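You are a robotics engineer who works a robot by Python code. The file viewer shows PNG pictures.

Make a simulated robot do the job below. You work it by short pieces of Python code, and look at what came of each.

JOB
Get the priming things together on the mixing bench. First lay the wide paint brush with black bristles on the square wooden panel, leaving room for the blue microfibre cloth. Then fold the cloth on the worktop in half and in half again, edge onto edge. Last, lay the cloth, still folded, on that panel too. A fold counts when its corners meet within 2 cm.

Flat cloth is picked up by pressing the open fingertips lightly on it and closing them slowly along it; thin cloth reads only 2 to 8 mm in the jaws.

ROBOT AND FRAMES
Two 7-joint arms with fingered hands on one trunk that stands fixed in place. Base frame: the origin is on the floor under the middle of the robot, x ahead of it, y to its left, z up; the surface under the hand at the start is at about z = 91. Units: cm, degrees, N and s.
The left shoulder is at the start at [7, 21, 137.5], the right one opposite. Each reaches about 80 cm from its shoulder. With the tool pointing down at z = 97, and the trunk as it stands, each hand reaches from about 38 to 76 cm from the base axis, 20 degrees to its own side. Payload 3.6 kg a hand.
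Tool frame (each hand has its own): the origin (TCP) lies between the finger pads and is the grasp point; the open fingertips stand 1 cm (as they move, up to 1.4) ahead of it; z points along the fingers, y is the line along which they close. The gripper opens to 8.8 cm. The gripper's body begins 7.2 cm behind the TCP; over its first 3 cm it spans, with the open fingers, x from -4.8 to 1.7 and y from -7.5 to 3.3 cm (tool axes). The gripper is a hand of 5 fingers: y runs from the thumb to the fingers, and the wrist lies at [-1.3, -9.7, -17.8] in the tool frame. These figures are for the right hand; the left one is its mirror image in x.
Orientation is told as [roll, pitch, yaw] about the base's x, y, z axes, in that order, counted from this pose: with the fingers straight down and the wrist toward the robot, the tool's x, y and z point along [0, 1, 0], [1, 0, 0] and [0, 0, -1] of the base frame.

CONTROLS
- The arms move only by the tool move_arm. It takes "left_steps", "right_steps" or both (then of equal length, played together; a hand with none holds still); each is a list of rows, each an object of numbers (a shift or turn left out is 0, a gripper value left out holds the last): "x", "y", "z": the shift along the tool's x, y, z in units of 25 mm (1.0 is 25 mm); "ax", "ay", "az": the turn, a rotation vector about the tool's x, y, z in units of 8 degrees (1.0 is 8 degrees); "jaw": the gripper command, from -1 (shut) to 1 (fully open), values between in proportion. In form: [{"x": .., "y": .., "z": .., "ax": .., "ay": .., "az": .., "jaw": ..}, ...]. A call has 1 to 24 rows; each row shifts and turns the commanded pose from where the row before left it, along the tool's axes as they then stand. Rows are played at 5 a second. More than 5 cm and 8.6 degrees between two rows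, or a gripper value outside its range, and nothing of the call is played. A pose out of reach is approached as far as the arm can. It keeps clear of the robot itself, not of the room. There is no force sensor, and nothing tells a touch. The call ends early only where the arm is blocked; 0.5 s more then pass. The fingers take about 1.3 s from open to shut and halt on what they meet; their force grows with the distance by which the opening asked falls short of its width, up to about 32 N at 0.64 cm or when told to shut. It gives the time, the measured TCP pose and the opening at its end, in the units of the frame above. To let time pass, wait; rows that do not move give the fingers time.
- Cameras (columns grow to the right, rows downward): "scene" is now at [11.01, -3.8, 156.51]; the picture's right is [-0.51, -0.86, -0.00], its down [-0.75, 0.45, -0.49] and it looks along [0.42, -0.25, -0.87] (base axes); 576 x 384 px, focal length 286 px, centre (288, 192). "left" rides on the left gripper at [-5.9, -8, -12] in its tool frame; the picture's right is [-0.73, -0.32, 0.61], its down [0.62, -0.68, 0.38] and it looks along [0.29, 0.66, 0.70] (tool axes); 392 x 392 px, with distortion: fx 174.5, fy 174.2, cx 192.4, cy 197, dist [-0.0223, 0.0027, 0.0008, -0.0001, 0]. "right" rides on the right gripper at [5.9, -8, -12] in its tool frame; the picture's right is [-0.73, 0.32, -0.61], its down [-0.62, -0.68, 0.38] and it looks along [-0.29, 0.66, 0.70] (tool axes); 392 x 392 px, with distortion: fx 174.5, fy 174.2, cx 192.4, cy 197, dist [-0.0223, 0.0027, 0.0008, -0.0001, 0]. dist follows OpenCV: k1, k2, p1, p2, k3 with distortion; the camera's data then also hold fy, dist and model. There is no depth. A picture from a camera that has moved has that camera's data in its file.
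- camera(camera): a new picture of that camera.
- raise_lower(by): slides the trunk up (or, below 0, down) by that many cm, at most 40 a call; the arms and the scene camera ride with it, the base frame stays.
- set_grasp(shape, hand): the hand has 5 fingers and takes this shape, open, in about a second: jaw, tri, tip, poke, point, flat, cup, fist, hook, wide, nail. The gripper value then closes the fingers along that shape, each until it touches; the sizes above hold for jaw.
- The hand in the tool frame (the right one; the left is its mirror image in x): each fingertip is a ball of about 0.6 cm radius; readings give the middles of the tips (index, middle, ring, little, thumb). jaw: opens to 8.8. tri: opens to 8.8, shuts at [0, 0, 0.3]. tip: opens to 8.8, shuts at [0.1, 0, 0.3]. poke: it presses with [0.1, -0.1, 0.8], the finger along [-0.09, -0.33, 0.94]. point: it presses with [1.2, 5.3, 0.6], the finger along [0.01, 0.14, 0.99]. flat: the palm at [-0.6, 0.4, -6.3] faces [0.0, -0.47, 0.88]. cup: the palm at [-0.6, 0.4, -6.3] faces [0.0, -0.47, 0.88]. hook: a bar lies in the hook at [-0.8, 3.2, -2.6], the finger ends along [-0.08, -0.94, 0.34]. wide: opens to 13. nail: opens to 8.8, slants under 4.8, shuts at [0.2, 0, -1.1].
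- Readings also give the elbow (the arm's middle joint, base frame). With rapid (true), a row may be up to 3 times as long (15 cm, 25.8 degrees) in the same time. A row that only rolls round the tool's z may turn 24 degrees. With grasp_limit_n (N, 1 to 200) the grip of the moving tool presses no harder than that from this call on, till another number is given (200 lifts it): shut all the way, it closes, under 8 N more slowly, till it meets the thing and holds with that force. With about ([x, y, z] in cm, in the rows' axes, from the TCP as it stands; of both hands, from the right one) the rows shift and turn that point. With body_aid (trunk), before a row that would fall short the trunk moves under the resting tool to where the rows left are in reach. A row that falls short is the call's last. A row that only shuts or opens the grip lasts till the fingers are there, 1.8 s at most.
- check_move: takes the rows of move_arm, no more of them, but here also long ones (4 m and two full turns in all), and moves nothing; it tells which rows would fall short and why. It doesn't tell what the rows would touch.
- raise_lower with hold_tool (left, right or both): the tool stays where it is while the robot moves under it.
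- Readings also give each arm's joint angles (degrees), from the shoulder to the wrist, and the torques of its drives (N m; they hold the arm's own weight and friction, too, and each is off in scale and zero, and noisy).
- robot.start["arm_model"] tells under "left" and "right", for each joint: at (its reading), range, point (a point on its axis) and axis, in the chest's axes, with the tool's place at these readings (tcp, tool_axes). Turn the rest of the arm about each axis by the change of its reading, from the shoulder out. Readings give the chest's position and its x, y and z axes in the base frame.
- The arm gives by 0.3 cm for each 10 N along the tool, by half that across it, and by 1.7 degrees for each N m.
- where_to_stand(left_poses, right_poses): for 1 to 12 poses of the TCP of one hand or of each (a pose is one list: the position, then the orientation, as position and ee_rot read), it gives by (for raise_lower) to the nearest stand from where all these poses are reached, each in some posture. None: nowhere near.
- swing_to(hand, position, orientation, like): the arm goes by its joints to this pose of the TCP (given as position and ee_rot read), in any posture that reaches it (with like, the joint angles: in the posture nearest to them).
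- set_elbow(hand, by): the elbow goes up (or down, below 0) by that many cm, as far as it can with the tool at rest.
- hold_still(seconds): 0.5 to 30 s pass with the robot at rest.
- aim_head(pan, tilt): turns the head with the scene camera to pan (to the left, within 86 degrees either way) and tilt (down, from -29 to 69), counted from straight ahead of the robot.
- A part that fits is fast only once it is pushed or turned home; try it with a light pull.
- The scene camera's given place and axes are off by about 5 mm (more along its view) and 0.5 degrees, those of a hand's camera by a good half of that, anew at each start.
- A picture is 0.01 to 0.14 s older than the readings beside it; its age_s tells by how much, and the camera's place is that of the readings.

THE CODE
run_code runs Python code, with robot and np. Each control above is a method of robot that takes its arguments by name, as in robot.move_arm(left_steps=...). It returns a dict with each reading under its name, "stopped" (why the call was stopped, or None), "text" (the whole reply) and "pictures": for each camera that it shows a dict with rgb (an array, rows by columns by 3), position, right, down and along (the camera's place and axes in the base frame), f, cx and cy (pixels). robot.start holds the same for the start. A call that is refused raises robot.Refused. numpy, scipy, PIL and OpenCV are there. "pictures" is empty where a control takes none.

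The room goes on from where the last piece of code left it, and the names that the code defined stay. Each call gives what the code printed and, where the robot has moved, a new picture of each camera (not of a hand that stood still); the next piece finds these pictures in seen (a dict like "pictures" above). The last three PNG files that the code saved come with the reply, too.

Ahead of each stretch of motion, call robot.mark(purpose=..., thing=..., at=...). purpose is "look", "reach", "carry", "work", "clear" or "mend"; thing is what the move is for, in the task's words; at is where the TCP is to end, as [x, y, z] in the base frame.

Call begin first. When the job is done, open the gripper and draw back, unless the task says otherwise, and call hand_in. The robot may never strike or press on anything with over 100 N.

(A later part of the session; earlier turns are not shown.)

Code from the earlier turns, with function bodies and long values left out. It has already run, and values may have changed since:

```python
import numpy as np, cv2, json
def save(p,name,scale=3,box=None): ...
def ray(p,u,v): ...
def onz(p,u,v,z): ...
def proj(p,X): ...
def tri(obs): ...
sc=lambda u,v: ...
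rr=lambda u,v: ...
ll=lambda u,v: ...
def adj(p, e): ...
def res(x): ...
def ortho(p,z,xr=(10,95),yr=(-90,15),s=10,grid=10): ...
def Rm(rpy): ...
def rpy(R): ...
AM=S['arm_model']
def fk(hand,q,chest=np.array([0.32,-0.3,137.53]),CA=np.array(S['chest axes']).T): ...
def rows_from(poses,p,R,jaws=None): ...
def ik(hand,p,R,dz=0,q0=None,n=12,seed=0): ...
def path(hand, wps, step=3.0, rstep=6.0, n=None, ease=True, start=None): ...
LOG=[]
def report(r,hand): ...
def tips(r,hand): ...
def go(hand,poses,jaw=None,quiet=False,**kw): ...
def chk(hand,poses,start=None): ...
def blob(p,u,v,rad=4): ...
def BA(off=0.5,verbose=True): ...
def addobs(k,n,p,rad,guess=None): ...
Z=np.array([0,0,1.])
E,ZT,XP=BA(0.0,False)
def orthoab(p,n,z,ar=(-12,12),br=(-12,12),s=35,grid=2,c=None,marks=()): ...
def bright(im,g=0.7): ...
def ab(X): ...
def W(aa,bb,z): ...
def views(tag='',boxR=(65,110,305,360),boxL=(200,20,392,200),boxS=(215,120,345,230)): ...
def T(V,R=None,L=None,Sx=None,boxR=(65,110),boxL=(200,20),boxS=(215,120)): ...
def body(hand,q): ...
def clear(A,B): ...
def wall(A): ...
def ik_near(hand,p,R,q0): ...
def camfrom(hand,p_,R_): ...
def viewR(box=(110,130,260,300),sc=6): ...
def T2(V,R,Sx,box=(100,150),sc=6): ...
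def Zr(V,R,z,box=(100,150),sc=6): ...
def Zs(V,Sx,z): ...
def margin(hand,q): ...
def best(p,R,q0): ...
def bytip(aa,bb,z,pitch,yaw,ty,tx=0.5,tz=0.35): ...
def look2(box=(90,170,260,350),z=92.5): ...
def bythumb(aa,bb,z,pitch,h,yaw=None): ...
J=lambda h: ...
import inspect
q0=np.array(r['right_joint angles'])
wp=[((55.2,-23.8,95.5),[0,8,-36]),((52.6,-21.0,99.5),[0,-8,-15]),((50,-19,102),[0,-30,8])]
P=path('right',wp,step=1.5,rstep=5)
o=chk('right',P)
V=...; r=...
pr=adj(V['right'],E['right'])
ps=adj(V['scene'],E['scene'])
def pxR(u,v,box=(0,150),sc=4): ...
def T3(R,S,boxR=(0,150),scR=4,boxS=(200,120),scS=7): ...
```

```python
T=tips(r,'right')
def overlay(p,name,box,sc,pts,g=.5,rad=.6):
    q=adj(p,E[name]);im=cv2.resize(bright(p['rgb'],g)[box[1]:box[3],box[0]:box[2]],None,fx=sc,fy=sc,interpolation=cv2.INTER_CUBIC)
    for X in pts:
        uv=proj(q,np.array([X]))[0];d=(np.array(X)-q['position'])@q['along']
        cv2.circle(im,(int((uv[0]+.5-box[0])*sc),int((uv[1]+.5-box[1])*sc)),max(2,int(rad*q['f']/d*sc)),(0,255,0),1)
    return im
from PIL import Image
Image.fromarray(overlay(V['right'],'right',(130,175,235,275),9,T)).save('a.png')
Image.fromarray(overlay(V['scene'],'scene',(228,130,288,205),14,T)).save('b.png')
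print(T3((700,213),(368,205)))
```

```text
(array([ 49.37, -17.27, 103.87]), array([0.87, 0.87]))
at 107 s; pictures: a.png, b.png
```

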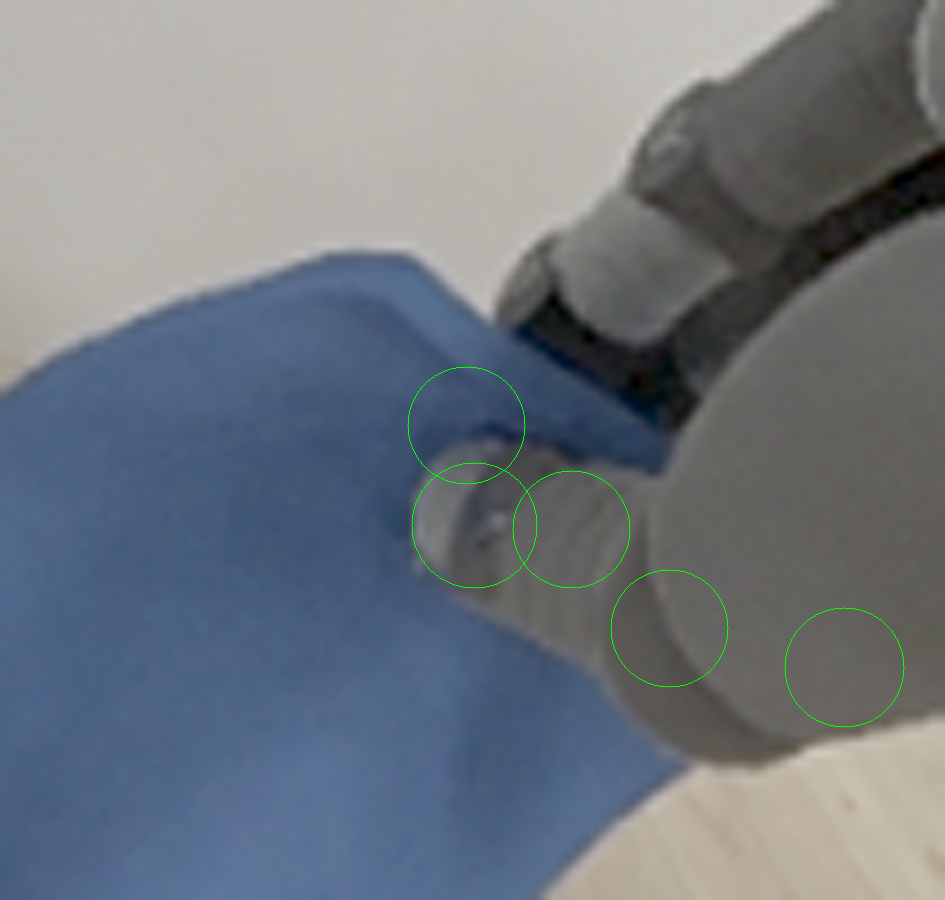

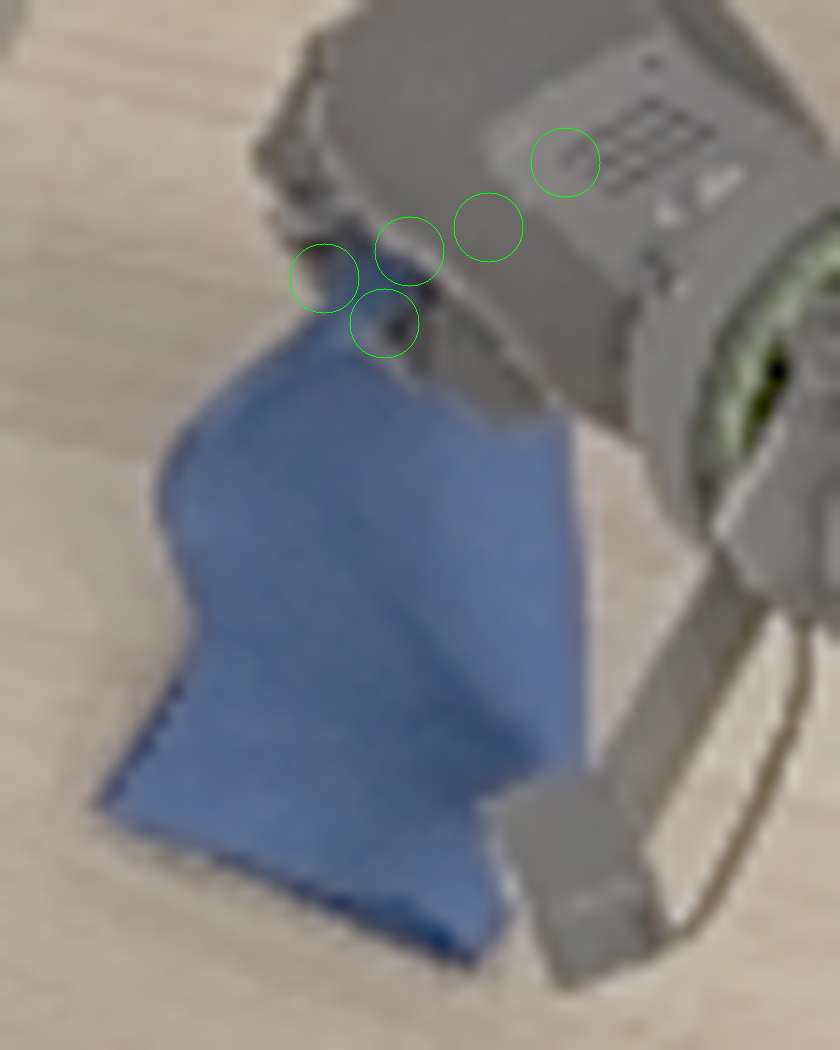

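```python
def epi(V,pts,boxS=(228,130,288,205),sc=14,zs=np.arange(91,106,1.0)):
    pr=adj(V['right'],E['right']);ps=adj(V['scene'],E['scene'])
    im=cv2.resize(bright(V['scene']['rgb'],.5)[boxS[1]:boxS[3],boxS[0]:boxS[2]],None,fx=sc,fy=sc,interpolation=cv2.INTER_CUBIC)
    cols=[(255,0,0),(0,255,0),(255,255,0),(255,0,255),(0,255,255)]
    for k,(u,v) in enumerate(pts):
        X1=onz(pr,u,v,91.);d=X1-pr['position'];d/=np.linalg.norm(d)
        if d@pr['along']<0:d=-d
        for t in np.arange(8,26,1.0):
            X=pr['position']+d*t;uv=proj(ps,X[None])[0]
            c=(int((uv[0]+.5-boxS[0])*sc),int((uv[1]+.5-boxS[1])*sc))
            cv2.circle(im,c,2,cols[k%5],-1);cv2.putText(im,'%d'%t,(c[0]+3,c[1]),0,.4,cols[k%5],1)
        print(k,'origin',pr['position'].round(2),'dir',d.round(3))
    return im
Image.fromarray(epi(V,[(130+410/9-.5,175+255/9-.5),(520/4,150+275/4),(130+660/9,175+425/9)])).save('b.png')
```

```text
0 origin [ 36.5  -14.9  108.73] dir [ 0.926 -0.112 -0.362]
1 origin [ 36.5  -14.9  108.73] dir [ 0.826  0.012 -0.564]
2 origin [ 36.5  -14.9  108.73] dir [ 0.897 -0.301 -0.323]
at 107 s; pictures: b.png
```

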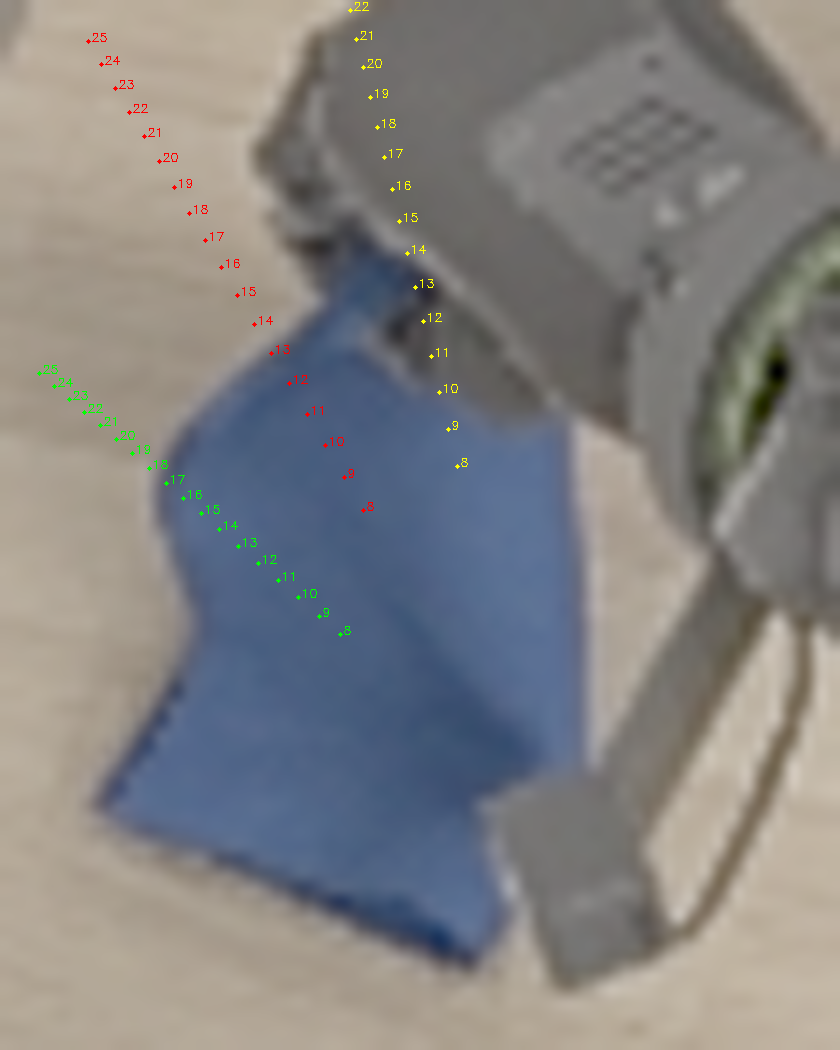

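```python
robot.mark(purpose='work',thing='blue microfibre cloth',at=[47.0,-20.5,105.5])
wp=[((49.0,-19.3,104.5),[0,-40,12]),((47,-20.5,105.5),[0,-50,15])]
P=path('right',wp,step=1.0,rstep=3.5)
print(len(P));o=chk('right',P)
if o['text'].startswith('every row'):
    r=go('right',P)
    V=viewR((0,150,240,392),sc=4)
    save(bright(V['scene']['rgb']),'c.png',7,(200,120,330,230))
```

```text
8
every row is in reach
right fingertips at the last pose, as now bent (base frame): [[47.6, -19.7, 106.0], [47.7, -21.1, 105.9], [47.6, -22.6, 105.7], [47.3, -24.0, 106.6], [46.7, -20.3, 105.4]]
t 109.5 stopped None
  position [47.02, -20.39, 105.69]
  ee_rot [0.0, -49.8, 14.8]
  opening 0.39
  fingertips [[0.51, 0.95, 0.44], [-0.92, 0.56, 0.18], [-2.27, 0.2, -0.03], [-3.65, 0.36, -1.14], [0.22, -0.25, -0.09]]
  joint angles [63.4, 63.7, -121.2, 119.8, -61.7, -65.2, 129.6]
  joint torques [9.41, 1.85, 3.43, 2.51, -0.7, -0.51, 0.0]
  elbow [20.29, -47.26, 129.0]
  cmd [ 47.  -20.5 105.5] [  0. -50.  15.] chest [0.14, -0.27, 137.53]
at 110 s; pictures: scene, right, a.png, c.png
```

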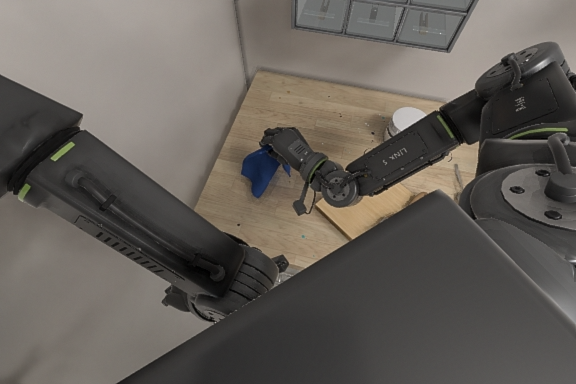

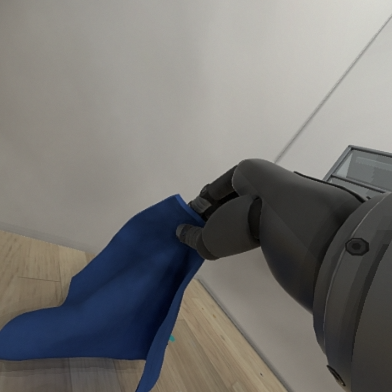

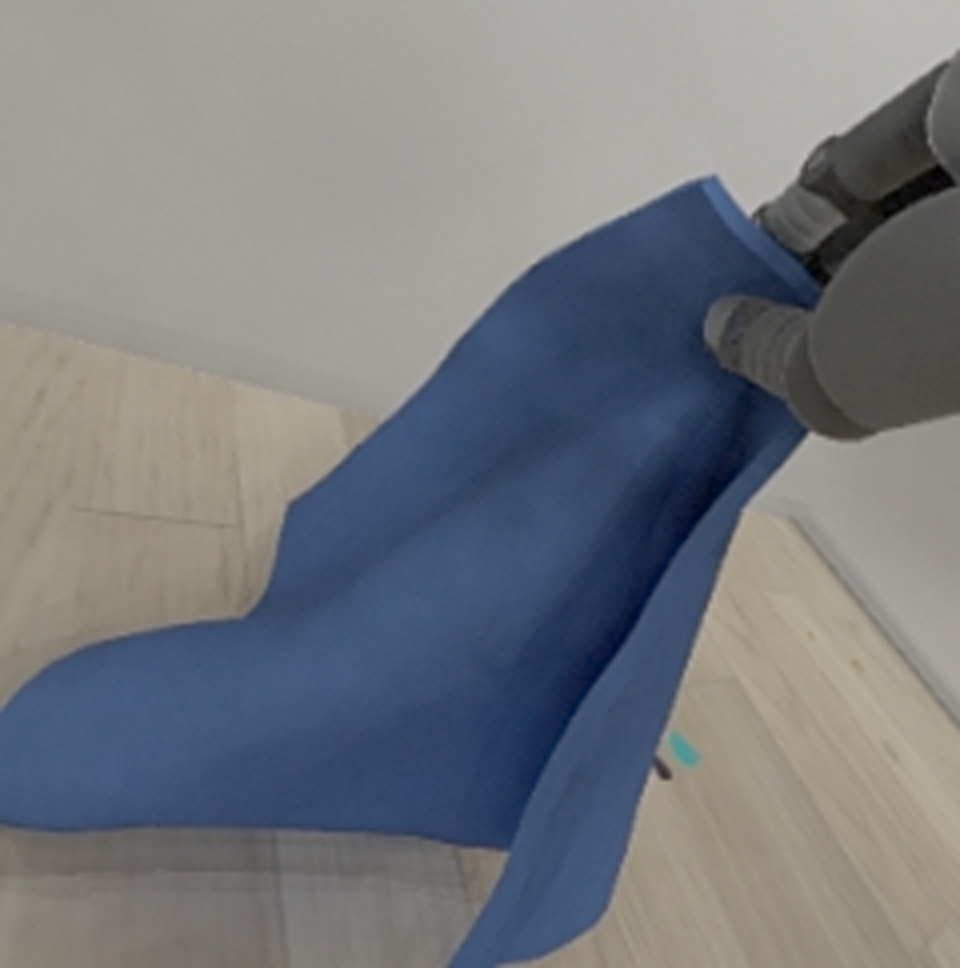

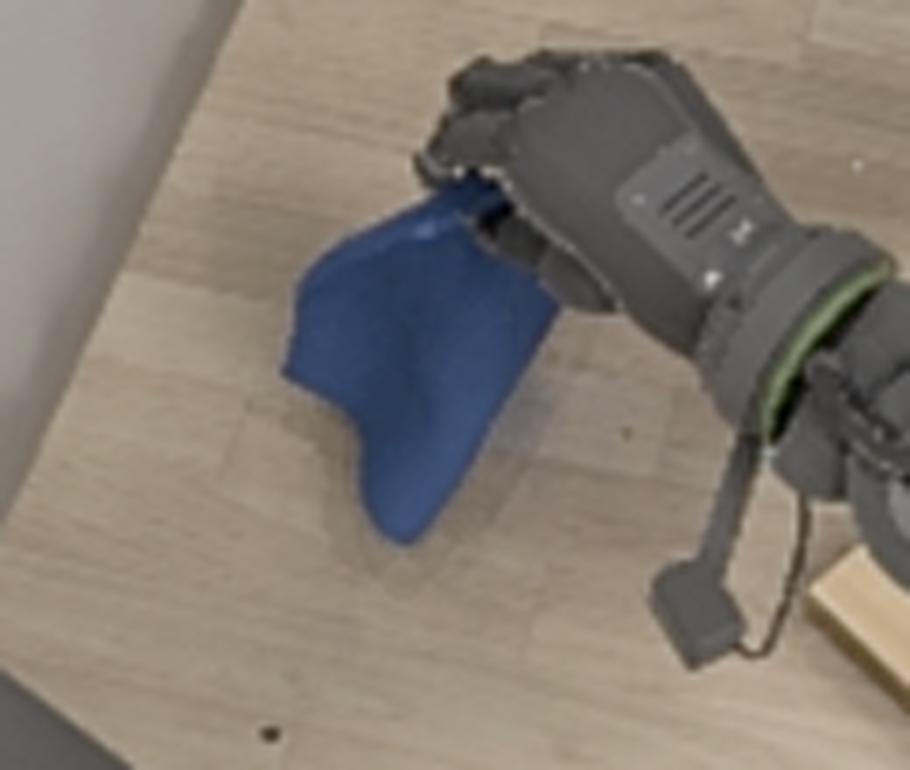

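```python
V=viewR((0,150,240,392),sc=4)
save(bright(V['right']['rgb'],.5),'a.png',8,(100,185,225,392))
save(bright(V['scene']['rgb'],.5),'c.png',14,(232,125,305,208))
save(bright(V['right']['rgb'],.45),'b.png',12,(140,185,225,275))
```

```text
at 112 s; pictures: a.png, c.png, b.png
```

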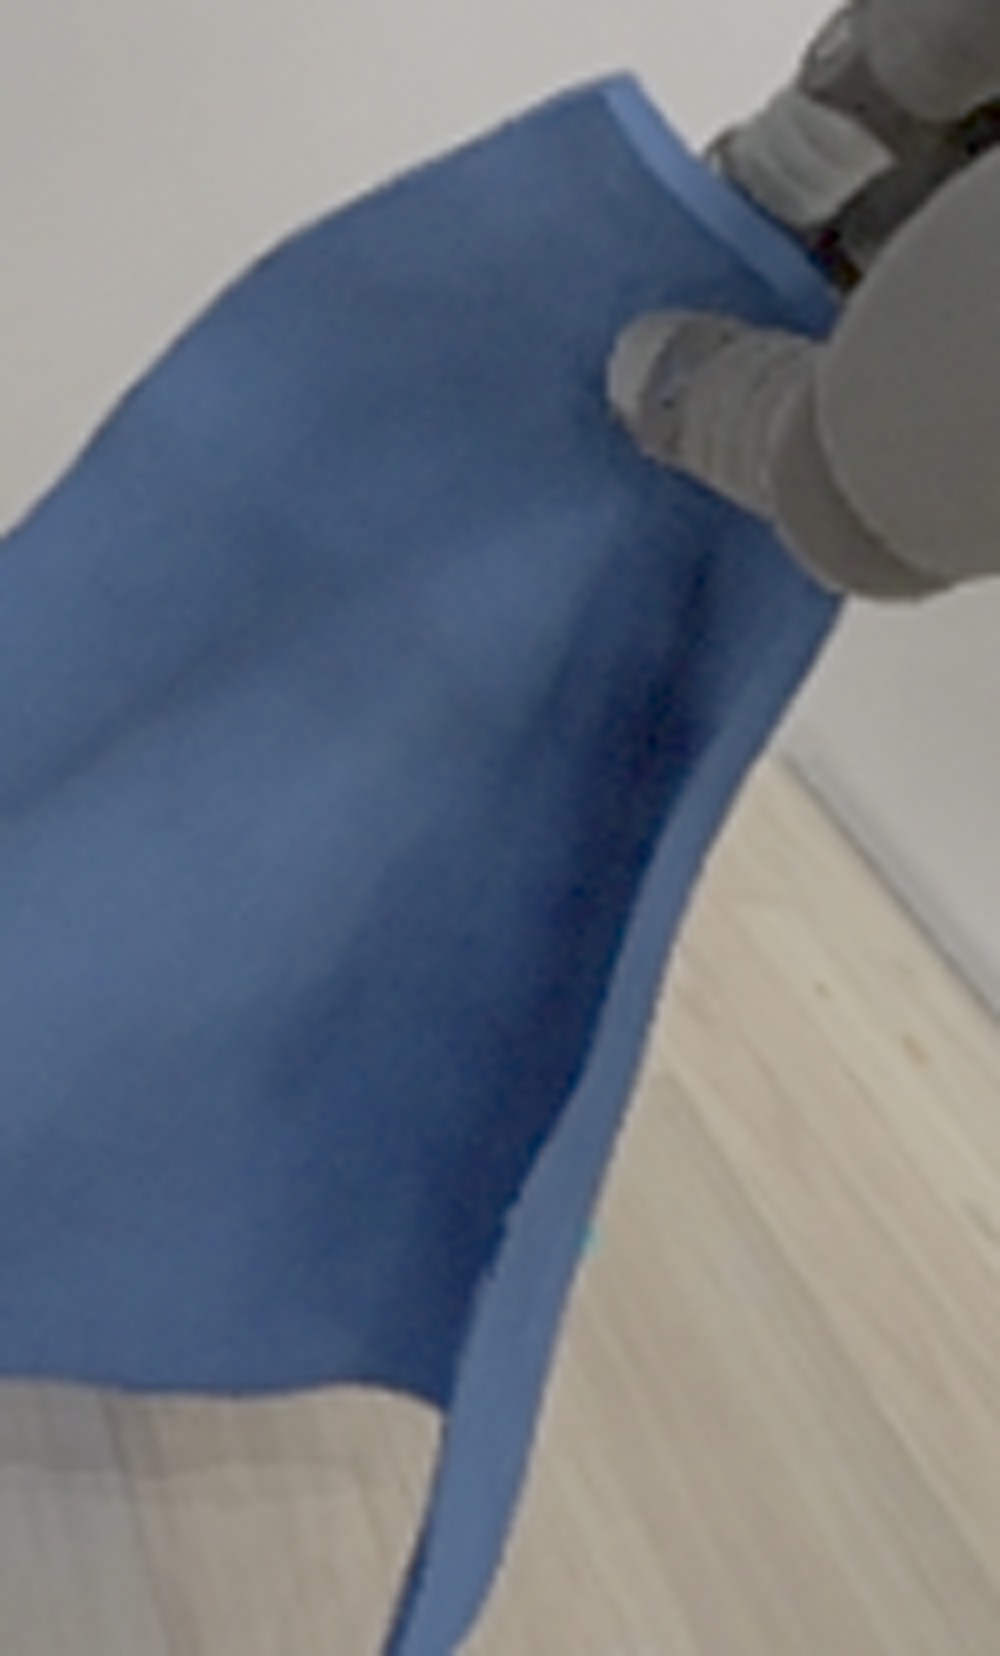

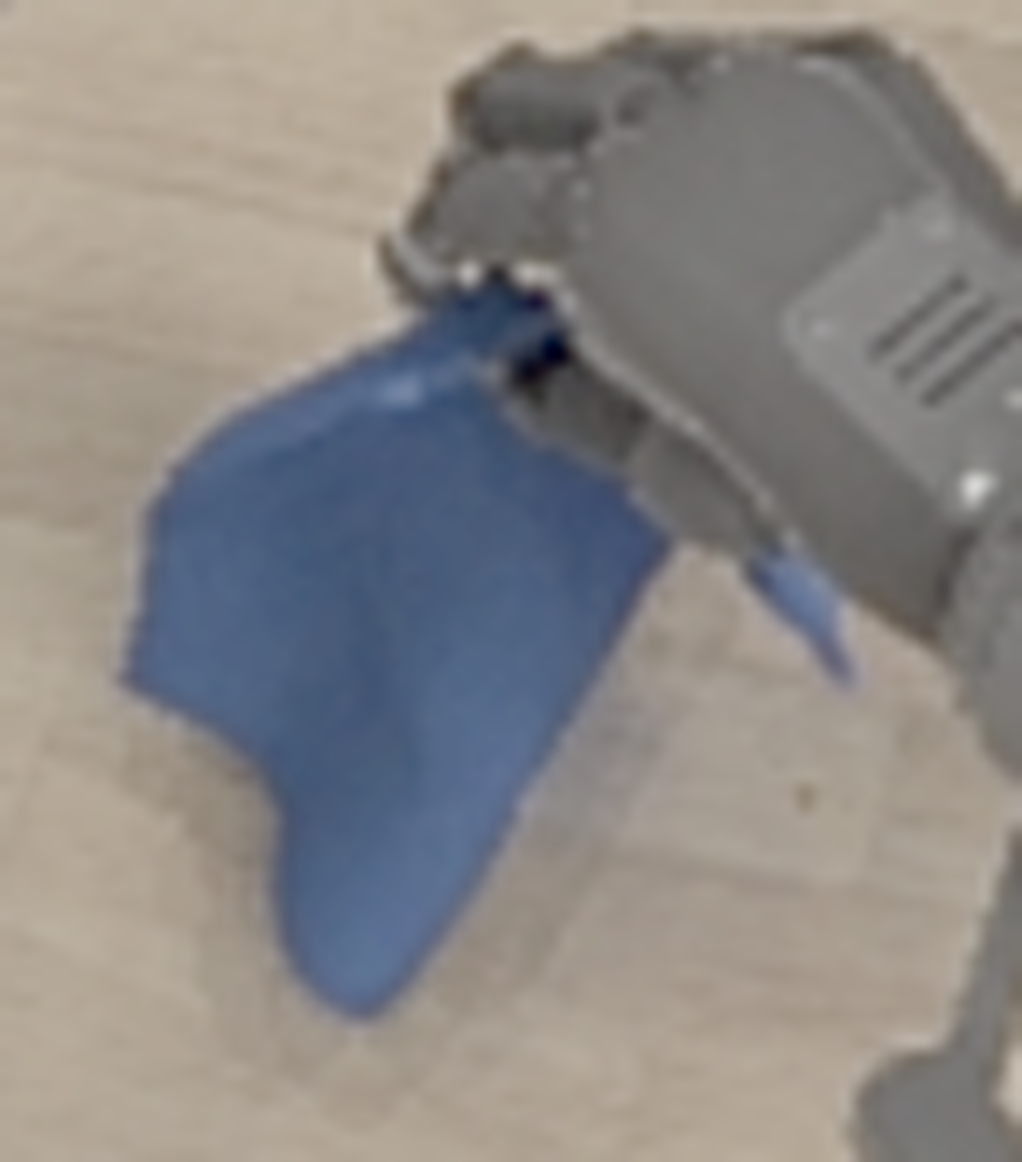

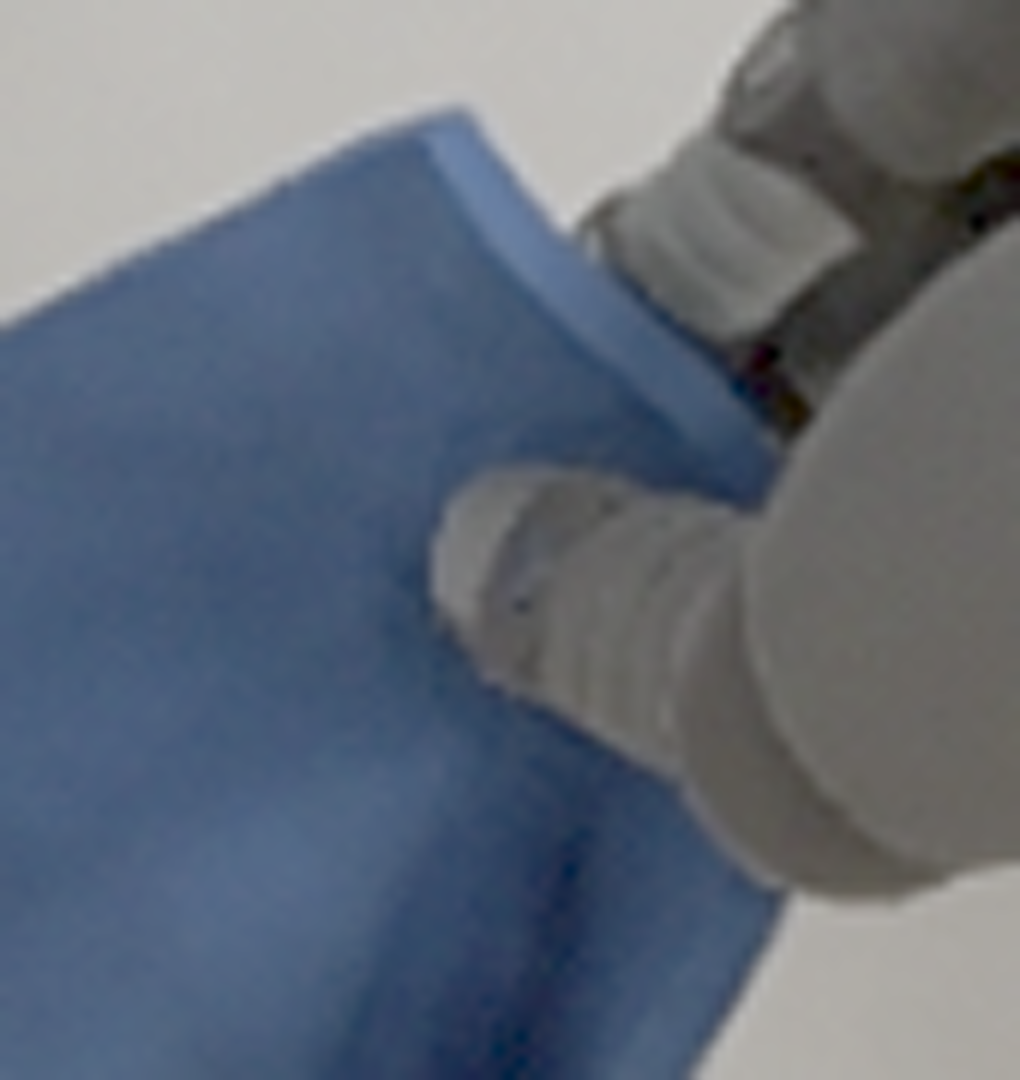

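```python
q0=np.array(r['right_joint angles'])
print(len(LOG))
for i,(h,j,(p,R),rr) in enumerate(LOG):
    if h=='right':
        T=ab(tips(rr,'right'))
        print(i,'t%.0f'%rr['time_s'],'jaw %.2f'%j,'op',rr['right_opening'],ab(p),np.round(rpy(R),0),'idx',T[0],'th',T[4])
```

```text
46
0 t4 jaw 0.70 op 7.69 [21.83 -1.54 97.5 ] [ 0.  0. -8.] idx [24.4   1.23 97.1 ] th [18.23 -4.56 97.34]
1 t6 jaw 0.62 op 7.59 [23.05 -0.55 92.45] [ 0.  0. -8.] idx [25.83  2.49 91.95] th [19.87 -3.19 92.12]
2 t8 jaw -1.00 op 5.22 [23.05 -0.55 92.45] [ 0.  0. -8.] idx [25.29  2.06 91.84] th [20.89 -2.12 92.22]
3 t10 jaw -1.00 op 5.08 [19.57 -2.87 98.  ] [ 0.  0. -6.] idx [21.41 -0.32 97.37] th [17.36 -4.81 97.77]
4 t14 jaw -1.00 op 5.09 [ -7.57 -30.52  97.5 ] [ 0.  0. 11.] idx [ -6.54 -27.45  97.22] th [ -9.18 -32.94  97.41]
5 t15 jaw -1.00 op 5.12 [ -7.69 -30.95  94.8 ] [ 0.  0. 11.] idx [ -6.46 -27.98  94.33] th [ -9.09 -33.44  94.74]
6 t18 jaw 0.55 op 6.98 [ -6.99 -29.43 100.  ] [ 0.  0. 13.] idx [ -5.58 -25.75  99.73] th [ -8.98 -33.07  99.72]
7 t21 jaw -0.10 op 3.94 [-0.25 -6.84 94.3 ] [ 0. -5. 42.] idx [-0.88 -4.14 94.3 ] th [-0.4  -9.37 93.88]
8 t22 jaw -0.10 op 3.95 [-0.25 -7.1  92.  ] [ 0. -3. 42.] idx [-0.91 -4.35 91.98] th [-0.41 -9.7  91.75]
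9 t24 jaw -0.53 op 1.7 [-0.25 -6.3  91.85] [ 0. -2. 42.] idx [-1.02 -5.21 92.05] th [-0.57 -7.07 92.18]
10 t26 jaw -1.00 op 0.86 [-0.25 -6.3  91.95] [ 0. -2. 42.] idx [-0.97 -5.45 91.89] th [-0.57 -6.91 92.04]
11 t28 jaw -1.00 op 0.5 [-0.25 -4.2  97.  ] [ 0.  5. 42.] idx [-0.89 -3.24 96.73] th [-0.49 -4.66 97.06]
12 t30 jaw -1.00 op 0.27 [-0.4  2.8 97. ] [-0. 32. 42.] idx [-1.19  3.33 96.23] th [-0.79  2.17 97.12]
13 t33 jaw -1.00 op 0.27 [-0.3  4.3 95.3] [ 0. 42. 60.] idx [-1.06  4.48 94.44] th [-0.37  3.65 95.52]
14 t34 jaw -1.00 op 0.27 [-0.3  4.3 94.5] [ 0. 46. 76.] idx [-1.06  4.26 93.76] th [-0.23  3.73 94.91]
15 t36 jaw -0.55 op 1.84 [-0.3  4.5 94.7] [ 0. 46. 76.] idx [-1.33  5.07 93.39] th [ 0.3   3.52 95.69]
16 t39 jaw -0.55 op 1.84 [-4.  10.  98.5] [ 0. 28. 64.] idx [-5.06 11.01 97.52] th [-3.56  8.59 99.01]
17 t44 jaw 0.50 op 6.63 [-1.2  5.  95.6] [  0.   0. -45.] idx [ 2.39  5.85 95.22] th [-5.26  4.86 95.5 ]
18 t46 jaw 0.50 op 6.66 [-1.1  5.  92.5] [ -0.  -1. -45.] idx [ 2.57  5.59 92.39] th [-5.23  4.63 92.46]
19 t47 jaw 0.95 op 7.82 [-1.1   4.55 92.42] [ -0.  -1. -51.] idx [ 3.61  4.81 92.43] th [-6.46  4.92 92.34]
20 t50 jaw 0.10 op 5.07 [-2.   4.2 96.5] [ -0.  -1. -45.] idx [ 0.96  4.75 96.21] th [-5.08  3.88 96.14]
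21 t54 jaw -0.05 op 4.29 [-6.55  3.05 94.2 ] [  0.  -5. -46.] idx [-3.91  3.49 94.19] th [-9.45  2.73 93.8 ]
22 t55 jaw -0.05 op 4.2 [-6.5  3.1 92.1] [ -0.  -7. -46.] idx [-3.92  3.69 92.24] th [-9.32  2.98 91.71]
23 t57 jaw -0.45 op 1.79 [-5.65  3.1  91.98] [  0.  -7. -46.] idx [-4.44  3.64 91.91] th [-6.77  3.03 91.83]
24 t58 jaw -1.00 op 1.15 [-5.25  3.1  91.98] [  0.  -7. -46.] idx [-4.43  3.56 92.11] th [-6.19  2.95 92.09]
25 t60 jaw -1.00 op 0.97 [-4.    3.05 95.5 ] [  0.   2. -46.] idx [-3.04  3.48 95.4 ] th [-4.6   2.95 95.64]
26 t62 jaw -1.00 op 0.84 [ 2.6  3.2 97. ] [  0.  33. -44.] idx [ 3.12  3.75 96.28] th [ 2.09  3.09 97.21]
27 t64 jaw -1.00 op 0.83 [ 5.    3.75 95.2 ] [  0.  46. -37.] idx [ 5.29  4.59 94.4 ] th [ 4.4   3.82 95.57]
28 t66 jaw -0.45 op 2.24 [ 5.1   3.75 95.4 ] [  0.  46. -37.] idx [ 5.93  4.54 93.77] th [ 3.77  3.57 96.52]
29 t68 jaw -0.45 op 2.37 [10.4  2.6 98.8] [  0.  24. -28.] idx [11.55  3.61 97.61] th [ 8.54  1.96 99.31]
30 t75 jaw 0.35 op 6.01 [ 7.6  5.7 93.3] [ -0.  -3. -46.] idx [10.92  6.41 93.05] th [ 3.81  5.56 93.03]
31 t77 jaw 0.35 op 6.2 [ 9.1   5.75 93.25] [ -0.  -3. -46.] idx [12.46  6.4  92.9 ] th [ 5.32  5.62 92.7 ]
32 t79 jaw 0.00 op 4.36 [ 9.83  5.3  93.63] [  0.  30. -38.] idx [11.76  6.26 91.92] th [ 7.23  4.88 94.83]
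33 t81 jaw 0.00 op 4.36 [ 6.86  4.63 95.94] [  0.  31. -41.] idx [ 8.67  5.47 94.17] th [ 3.95  4.4  97.19]
34 t84 jaw -0.20 op 3.58 [ 3.29  4.63 98.84] [  0.  17. -41.] idx [ 5.36  5.39 98.09] th [ 0.66  4.3  99.53]
35 t87 jaw 0.14 op 5.02 [ 8.93  4.95 92.67] [  0.   9. -41.] idx [11.73  5.79 91.67] th [ 5.66  4.53 92.88]
36 t89 jaw -0.50 op 1.98 [ 7.35  4.75 93.73] [  0. -19. -41.] idx [ 8.79  5.43 94.02] th [ 5.7   4.64 92.98]
37 t91 jaw -1.00 op 0.86 [ 6.47  4.63 93.56] [  0. -18. -41.] idx [ 7.4   5.29 93.82] th [ 5.91  4.66 93.55]
38 t93 jaw -1.00 op 0.55 [ 4.2  4.5 98.2] [  0.  -5. -41.] idx [ 4.95  5.07 97.92] th [ 3.56  4.53 98.13]
39 t95 jaw -1.00 op 0.45 [ 0.5  4.2 98.7] [ -0. -14. -41.] idx [ 1.26  4.79 98.66] th [-0.14  4.24 98.67]
40 t96 jaw -0.60 op 1.81 [ 0.5   4.2  98.25] [ -0. -14. -41.] idx [ 1.89  5.03 98.4 ] th [-1.21  4.03 97.65]
41 t98 jaw -0.05 op 4.01 [ 8.65  4.2  93.96] [  0.   7. -42.] idx [11.05  5.02 93.36] th [ 5.82  3.98 94.02]
42 t101 jaw -0.61 op 1.3 [ 7.31  4.06 92.15] [  0.  12. -42.] idx [ 8.27  4.7  91.8 ] th [ 6.47  4.07 92.48]
43 t102 jaw -1.00 op 0.79 [ 7.31  4.06 92.45] [  0.  12. -42.] idx [ 7.98  4.75 91.9 ] th [ 6.71  4.29 92.38]
44 t106 jaw -1.00 op 0.39 [ -1.19   3.62 102.  ] [  0. -30.   8.] idx [ -1.2    4.72 102.16] th [ -1.68   3.48 102.02]
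45 t110 jaw -1.00 op 0.39 [ -2.08   0.38 105.5 ] [  0. -50.  15.] idx [ -2.17   1.55 106.13] th [ -2.44   0.36 105.56]
at 112 s; pictures: none, as the robot has not moved
```

```python
def scan(pos,yaws,pits,qs):
    for yaw in yaws:
        out=[]
        for pit in pits:
            c=[best(np.array(pos,float),Rm([0,pit,yaw]),q) for q in qs]
            c=sorted(c,key=lambda t:(t[0]>0.05,-t[1]))[0]
            out.append('%d:%s m%d J7=%d el%s'%(pit,'ok' if c[0]<.05 else 'NO',c[1],c[2][6],c[3].astype(int).tolist()))
        print(pos,yaw,' | '.join(out))
qs=[np.array([78,34,-121,77,56,-54,108.]),np.array([73,55,-123,118,-26,-61,117.])]
scan((46,-22,93),[-110,-90,-75,-60,-45,20,45,70,90,110],[0,46],qs)
scan((28,-37,95),[-45,-20,0,11,30,45,70],[-25,0,45],qs)
```

```text
(46, -22, 93) -110 0:NO m0 J7=172 el[37, -26, 134] | 46:ok m18 J7=154 el[23, -44, 125]
(46, -22, 93) -90 0:ok m3 J7=169 el[37, -29, 133] | 46:ok m27 J7=131 el[26, -44, 128]
(46, -22, 93) -75 0:ok m5 J7=163 el[36, -31, 133] | 46:ok m26 J7=113 el[27, -43, 128]
(46, -22, 93) -60 0:ok m5 J7=154 el[35, -33, 132] | 46:ok m24 J7=96 el[28, -42, 128]
(46, -22, 93) -45 0:ok m5 J7=142 el[33, -37, 131] | 46:ok m27 J7=79 el[30, -40, 130]
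(46, -22, 93) 20 0:ok m38 J7=69 el[23, -46, 128] | 46:ok m17 J7=22 el[33, -36, 129]
(46, -22, 93) 45 0:ok m34 J7=19 el[24, -46, 130] | 46:ok m17 J7=4 el[34, -35, 129]
(46, -22, 93) 70 0:ok m34 J7=116 el[26, -44, 130] | 46:ok m18 J7=-13 el[34, -35, 130]
(46, -22, 93) 90 0:ok m37 J7=91 el[27, -43, 129] | 46:ok m18 J7=-26 el[33, -35, 130]
(46, -22, 93) 110 0:ok m28 J7=71 el[30, -40, 129] | 46:ok m19 J7=-41 el[33, -36, 130]
(28, -37, 95) -45 -25:ok m17 J7=94 el[-10, -37, 117] | 0:ok m7 J7=130 el[11, -51, 132] | 45:ok m29 J7=72 el[12, -51, 134]
(28, -37, 95) -20 -25:ok m6 J7=133 el[7, -51, 129] | 0:ok m14 J7=116 el[9, -52, 135] | 45:ok m24 J7=51 el[13, -51, 133]
(28, -37, 95) 0 -25:ok m20 J7=142 el[8, -51, 133] | 0:ok m18 J7=107 el[7, -52, 136] | 45:ok m22 J7=36 el[15, -51, 133]
(28, -37, 95) 11 -25:ok m23 J7=149 el[8, -52, 134] | 0:ok m20 J7=102 el[7, -52, 137] | 45:ok m21 J7=29 el[15, -50, 133]
(28, -37, 95) 30 -25:ok m3 J7=169 el[8, -52, 135] | 0:ok m25 J7=87 el[6, -52, 137] | 45:ok m19 J7=15 el[16, -50, 133]
(28, -37, 95) 45 -25:ok m39 J7=8 el[8, -52, 135] | 0:ok m30 J7=90 el[7, -52, 137] | 45:ok m18 J7=5 el[16, -50, 132]
(28, -37, 95) 70 -25:ok m28 J7=31 el[10, -51, 133] | 0:ok m37 J7=79 el[8, -52, 136] | 45:ok m18 J7=-12 el[16, -50, 132]
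at 112 s; pictures: none, as the robot has not moved
```

```python
robot.mark(purpose='mend',thing='blue microfibre cloth',at=[48.0,-31.0,110.5])
wp=[((47.2,-22.5,109),[0,-32,18]),((47.6,-27,111),[0,-5,28]),((48,-31,110.5),[0,14,42])]
P=path('right',wp,step=1.5,rstep=5)
print(len(P));o=chk('right',P)
if o['text'].startswith('every row'):
    r=go('right',P)
    V=viewR((0,100,292,392),sc=3)
    save(bright(V['scene']['rgb']),'c.png',7,(220,100,350,220))
```

```text
18
every row is in reach
right fingertips at the last pose, as now bent (base frame): [[48.2, -30.0, 110.0], [48.9, -31.2, 110.3], [49.6, -32.5, 110.6], [50.8, -33.1, 111.6], [47.6, -30.9, 110.7]]
t 116.3 stopped None
  position [47.94, -30.96, 110.73]
  ee_rot [0.1, 13.8, 42.1]
  opening 0.39
  fingertips [[0.44, 0.8, 0.36], [-0.92, 0.56, 0.18], [-2.27, 0.2, -0.03], [-3.57, 0.28, -1.07], [0.33, -0.34, 0.1]]
  joint angles [104.4, 68.9, -120.7, 105.6, 93.9, -49.1, -8.6]
  joint torques [12.29, -2.73, 4.42, -0.6, 0.06, 0.2, -0.02]
  elbow [20.39, -48.8, 139.38]
  cmd [ 48.  -31.  110.5] [ 0. 14. 42.] chest [0.22, -0.28, 137.53]
at 117 s; pictures: scene, right, a.png, c.png
```

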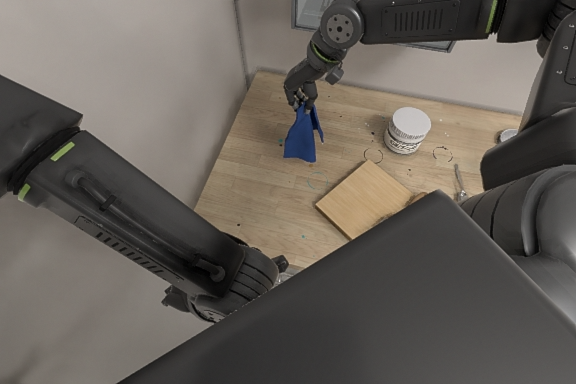

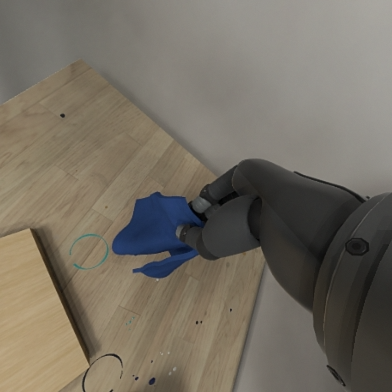

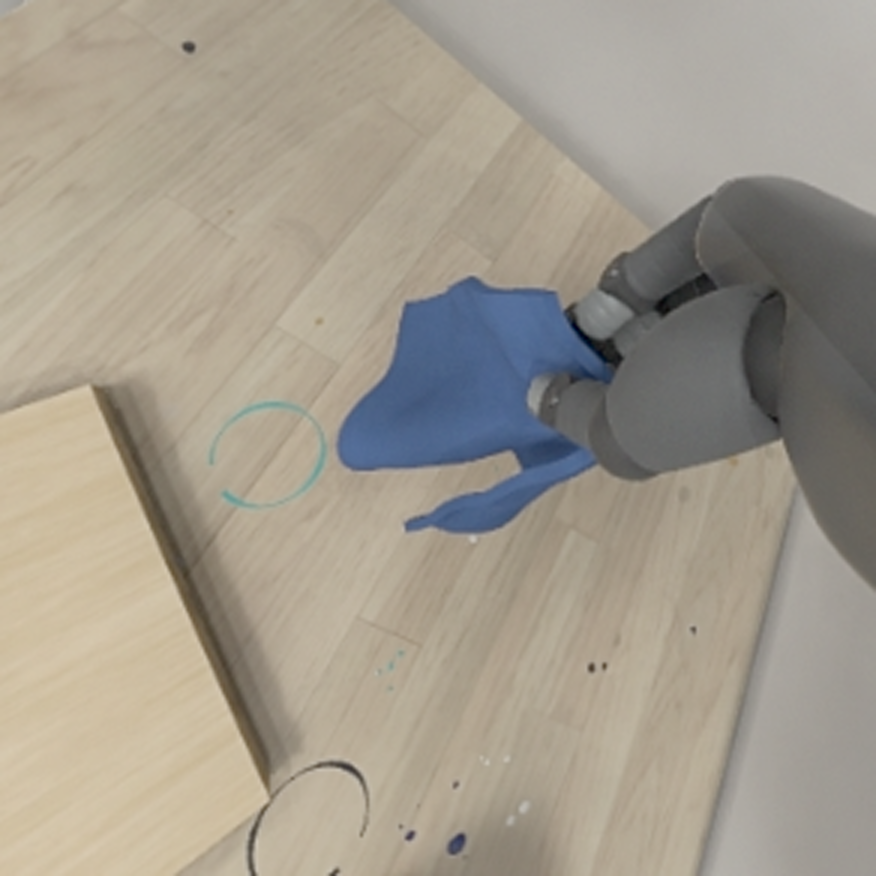

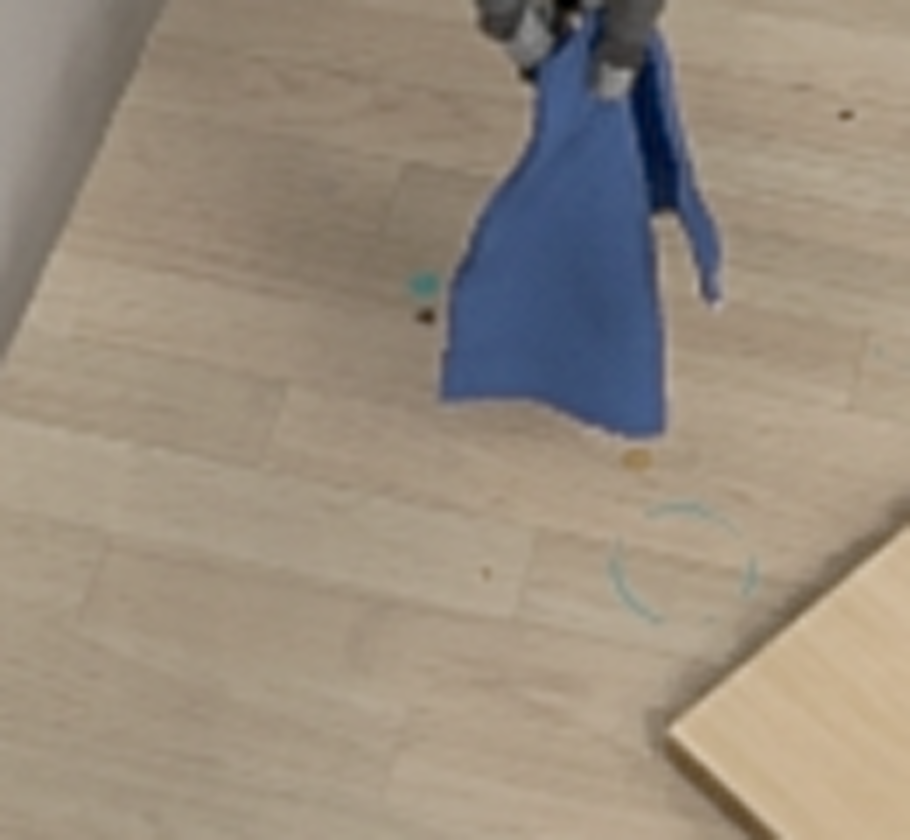

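```python
V=viewR((0,100,292,392),sc=3)
save(bright(V['right']['rgb'],.5),'a.png',9,(105,180,215,290))
save(bright(V['scene']['rgb'],.5),'c.png',13,(275,88,335,170))
def TT(V,R,S,boxR,scR,boxS,scS):
    X,e=tri([(adj(V['right'],E['right']),*pxR(*R,boxR,scR)),(adj(V['scene'],E['scene']),*pxR(*S,boxS,scS))]);return X.round(1),round(float(e[0]),2)
for nm,R_,S_ in [('D',(407,303),(442,402)),('ridge',(340,445),(640,437)),('B',(405,527),(710,303)),('C',(556,292),(560,60)),('valley',(522,470),(660,212)),('kink',(472,278),(500,190))]:
    print(nm,TT(V,R_,S_,(0,100),3,(220,100),7))
```

```text
D (array([ 48. , -25.4,  97.4]), 0.13)
ridge (array([ 43.9, -31.5,  95.8]), 0.2)
B (array([ 45.4, -35.3,  99.6]), 0.3)
C (array([ 46.5, -28.5, 114. ]), 0.19)
valley (array([ 50.3, -35.3, 100. ]), 0.68)
kink (array([ 46.9, -26.9, 108.9]), 0.02)
at 117 s; pictures: a.png, c.png
```

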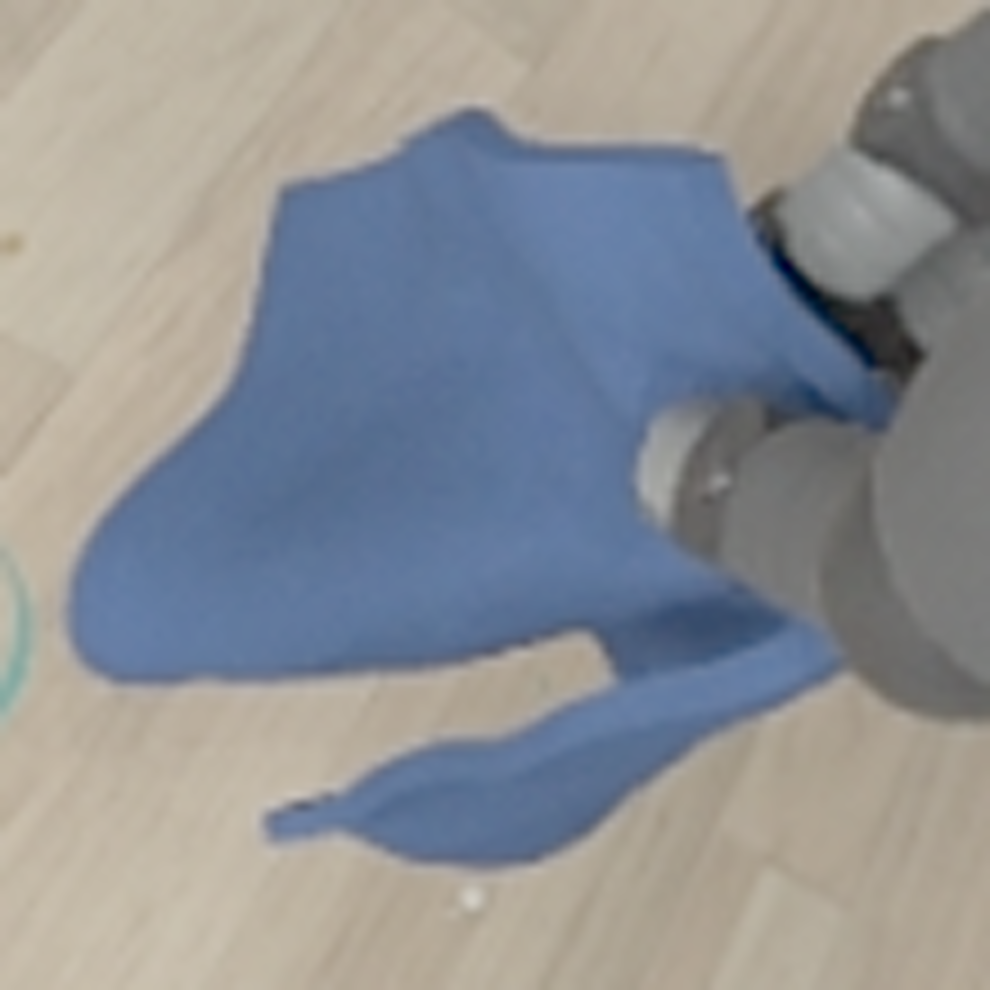

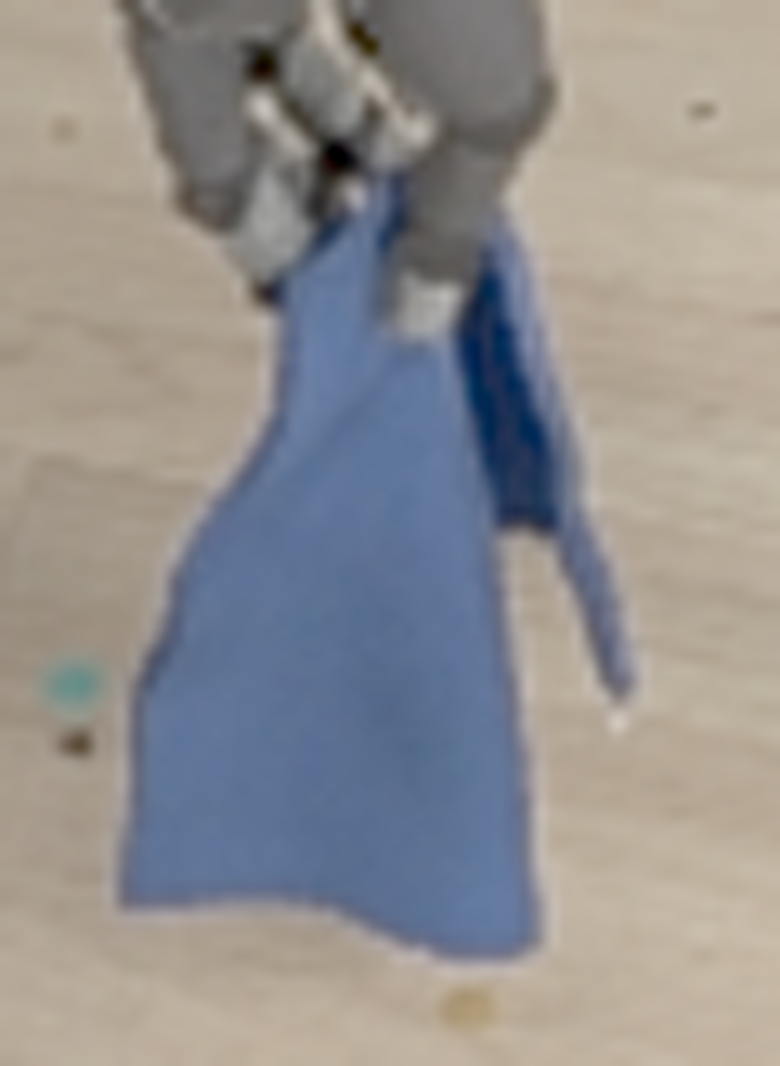

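```python
def Rdiag(hd,beta,al=45):
    h=np.array([np.cos(np.radians(hd)),np.sin(np.radians(hd)),0]);left=np.cross(Z,h);be=np.radians(beta);A_=np.radians(al)
    n=np.cos(be)*Z-np.sin(be)*h;d=-np.cos(be)*h-np.sin(be)*Z
    z=np.cos(A_)*d+np.sin(A_)*left;x=np.cos(A_)*left-np.sin(A_)*d
    return np.c_[x,-n,z]
print(np.linalg.det(Rdiag(-3,90)),rpy(Rdiag(-3,90)),rpy(Rdiag(-3,90,0)),rpy(Rdiag(-3,60,45)))
wp=[((41.5,-21.5,111.5),Rdiag(-3,85))]
P=path('right',wp,step=1.5,rstep=5)
print(len(P));o=chk('right',P)
P2=path('right',[((46,-21.7,105),Rdiag(-3,80)),((53,-22,98.5),Rdiag(-3,68)),((58,-22.2,95.5),Rdiag(-3,58))],step=1.5,rstep=5,start=P[-1])
print(len(P2));o2=chk('right',P+P2[2::3]+[P2[-1]])
if o['text'].startswith('every row'):
    robot.mark(purpose='mend',thing='blue microfibre cloth',at=[41.5,-21.5,111.5])
    r=go('right',P)
    V=viewR((0,100,292,392),sc=3)
    save(bright(V['scene']['rgb']),'c.png',7,(200,110,330,230))
```

```text
1.0 [45.  0. -3.] [ 0.  0. -3.] [45. 30. -3.]
18
every row is in reach
right fingertips at the last pose, as now bent (base frame): [[42.2, -20.8, 111.6], [41.9, -21.9, 110.8], [41.4, -23.0, 109.9], [41.5, -24.7, 109.8], [41.1, -21.2, 111.8]]
20
Traceback (most recent call last):
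  File "code75", line 11, in <module>
    print(len(P2));o2=chk('right',P+P2[2::3]+[P2[-1]])
                      ~~~^^^^^^^^^^^^^^^^^^^^^^^^^^^^^
  File "code6", line 40, in chk
    out=robot.check_move(**{hand+'_steps':rows_from(poses,*(start or cmd[hand]))}); print(out['text']); return out
Refused: the rows must be a list of 1 to 24 entries
at 117 s; pictures: scene
```

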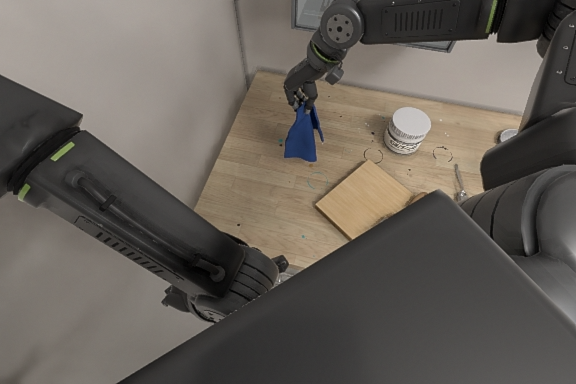

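```python
o2=chk('right',P[1::2]+P2[1::2])
if o['text'].startswith('every row'):
    robot.mark(purpose='mend',thing='blue microfibre cloth',at=[41.5,-21.5,111.5])
    r=go('right',P)
    V=viewR((0,100,292,392),sc=3)
    save(bright(V['scene']['rgb']),'c.png',7,(200,110,330,230))
```

```text
every row is in reach
right fingertips at the last pose, as now bent (base frame): [[58.6, -21.5, 95.2], [58.0, -22.6, 94.6], [57.1, -23.7, 94.1], [57.1, -25.4, 93.9], [57.8, -21.9, 95.9]]
t 121.9 stopped None
  position [41.38, -21.37, 111.61]
  ee_rot [45.4, 5.0, -2.7]
  opening 0.39
  fingertips [[0.44, 0.8, 0.36], [-0.92, 0.56, 0.18], [-2.27, 0.2, -0.03], [-3.57, 0.35, -1.17], [0.21, -0.4, 0.03]]
  joint angles [90.7, 86.3, -119.9, 128.6, 61.3, -15.5, 74.5]
  joint torques [7.62, -0.64, 4.26, 1.07, -0.08, 0.57, -0.03]
  elbow [11.4, -51.71, 136.12]
  cmd [ 41.5 -21.5 111.5] [45.  5. -3.] chest [0.13, -0.29, 137.53]
at 123 s; pictures: scene, right, a.png, c.png
```

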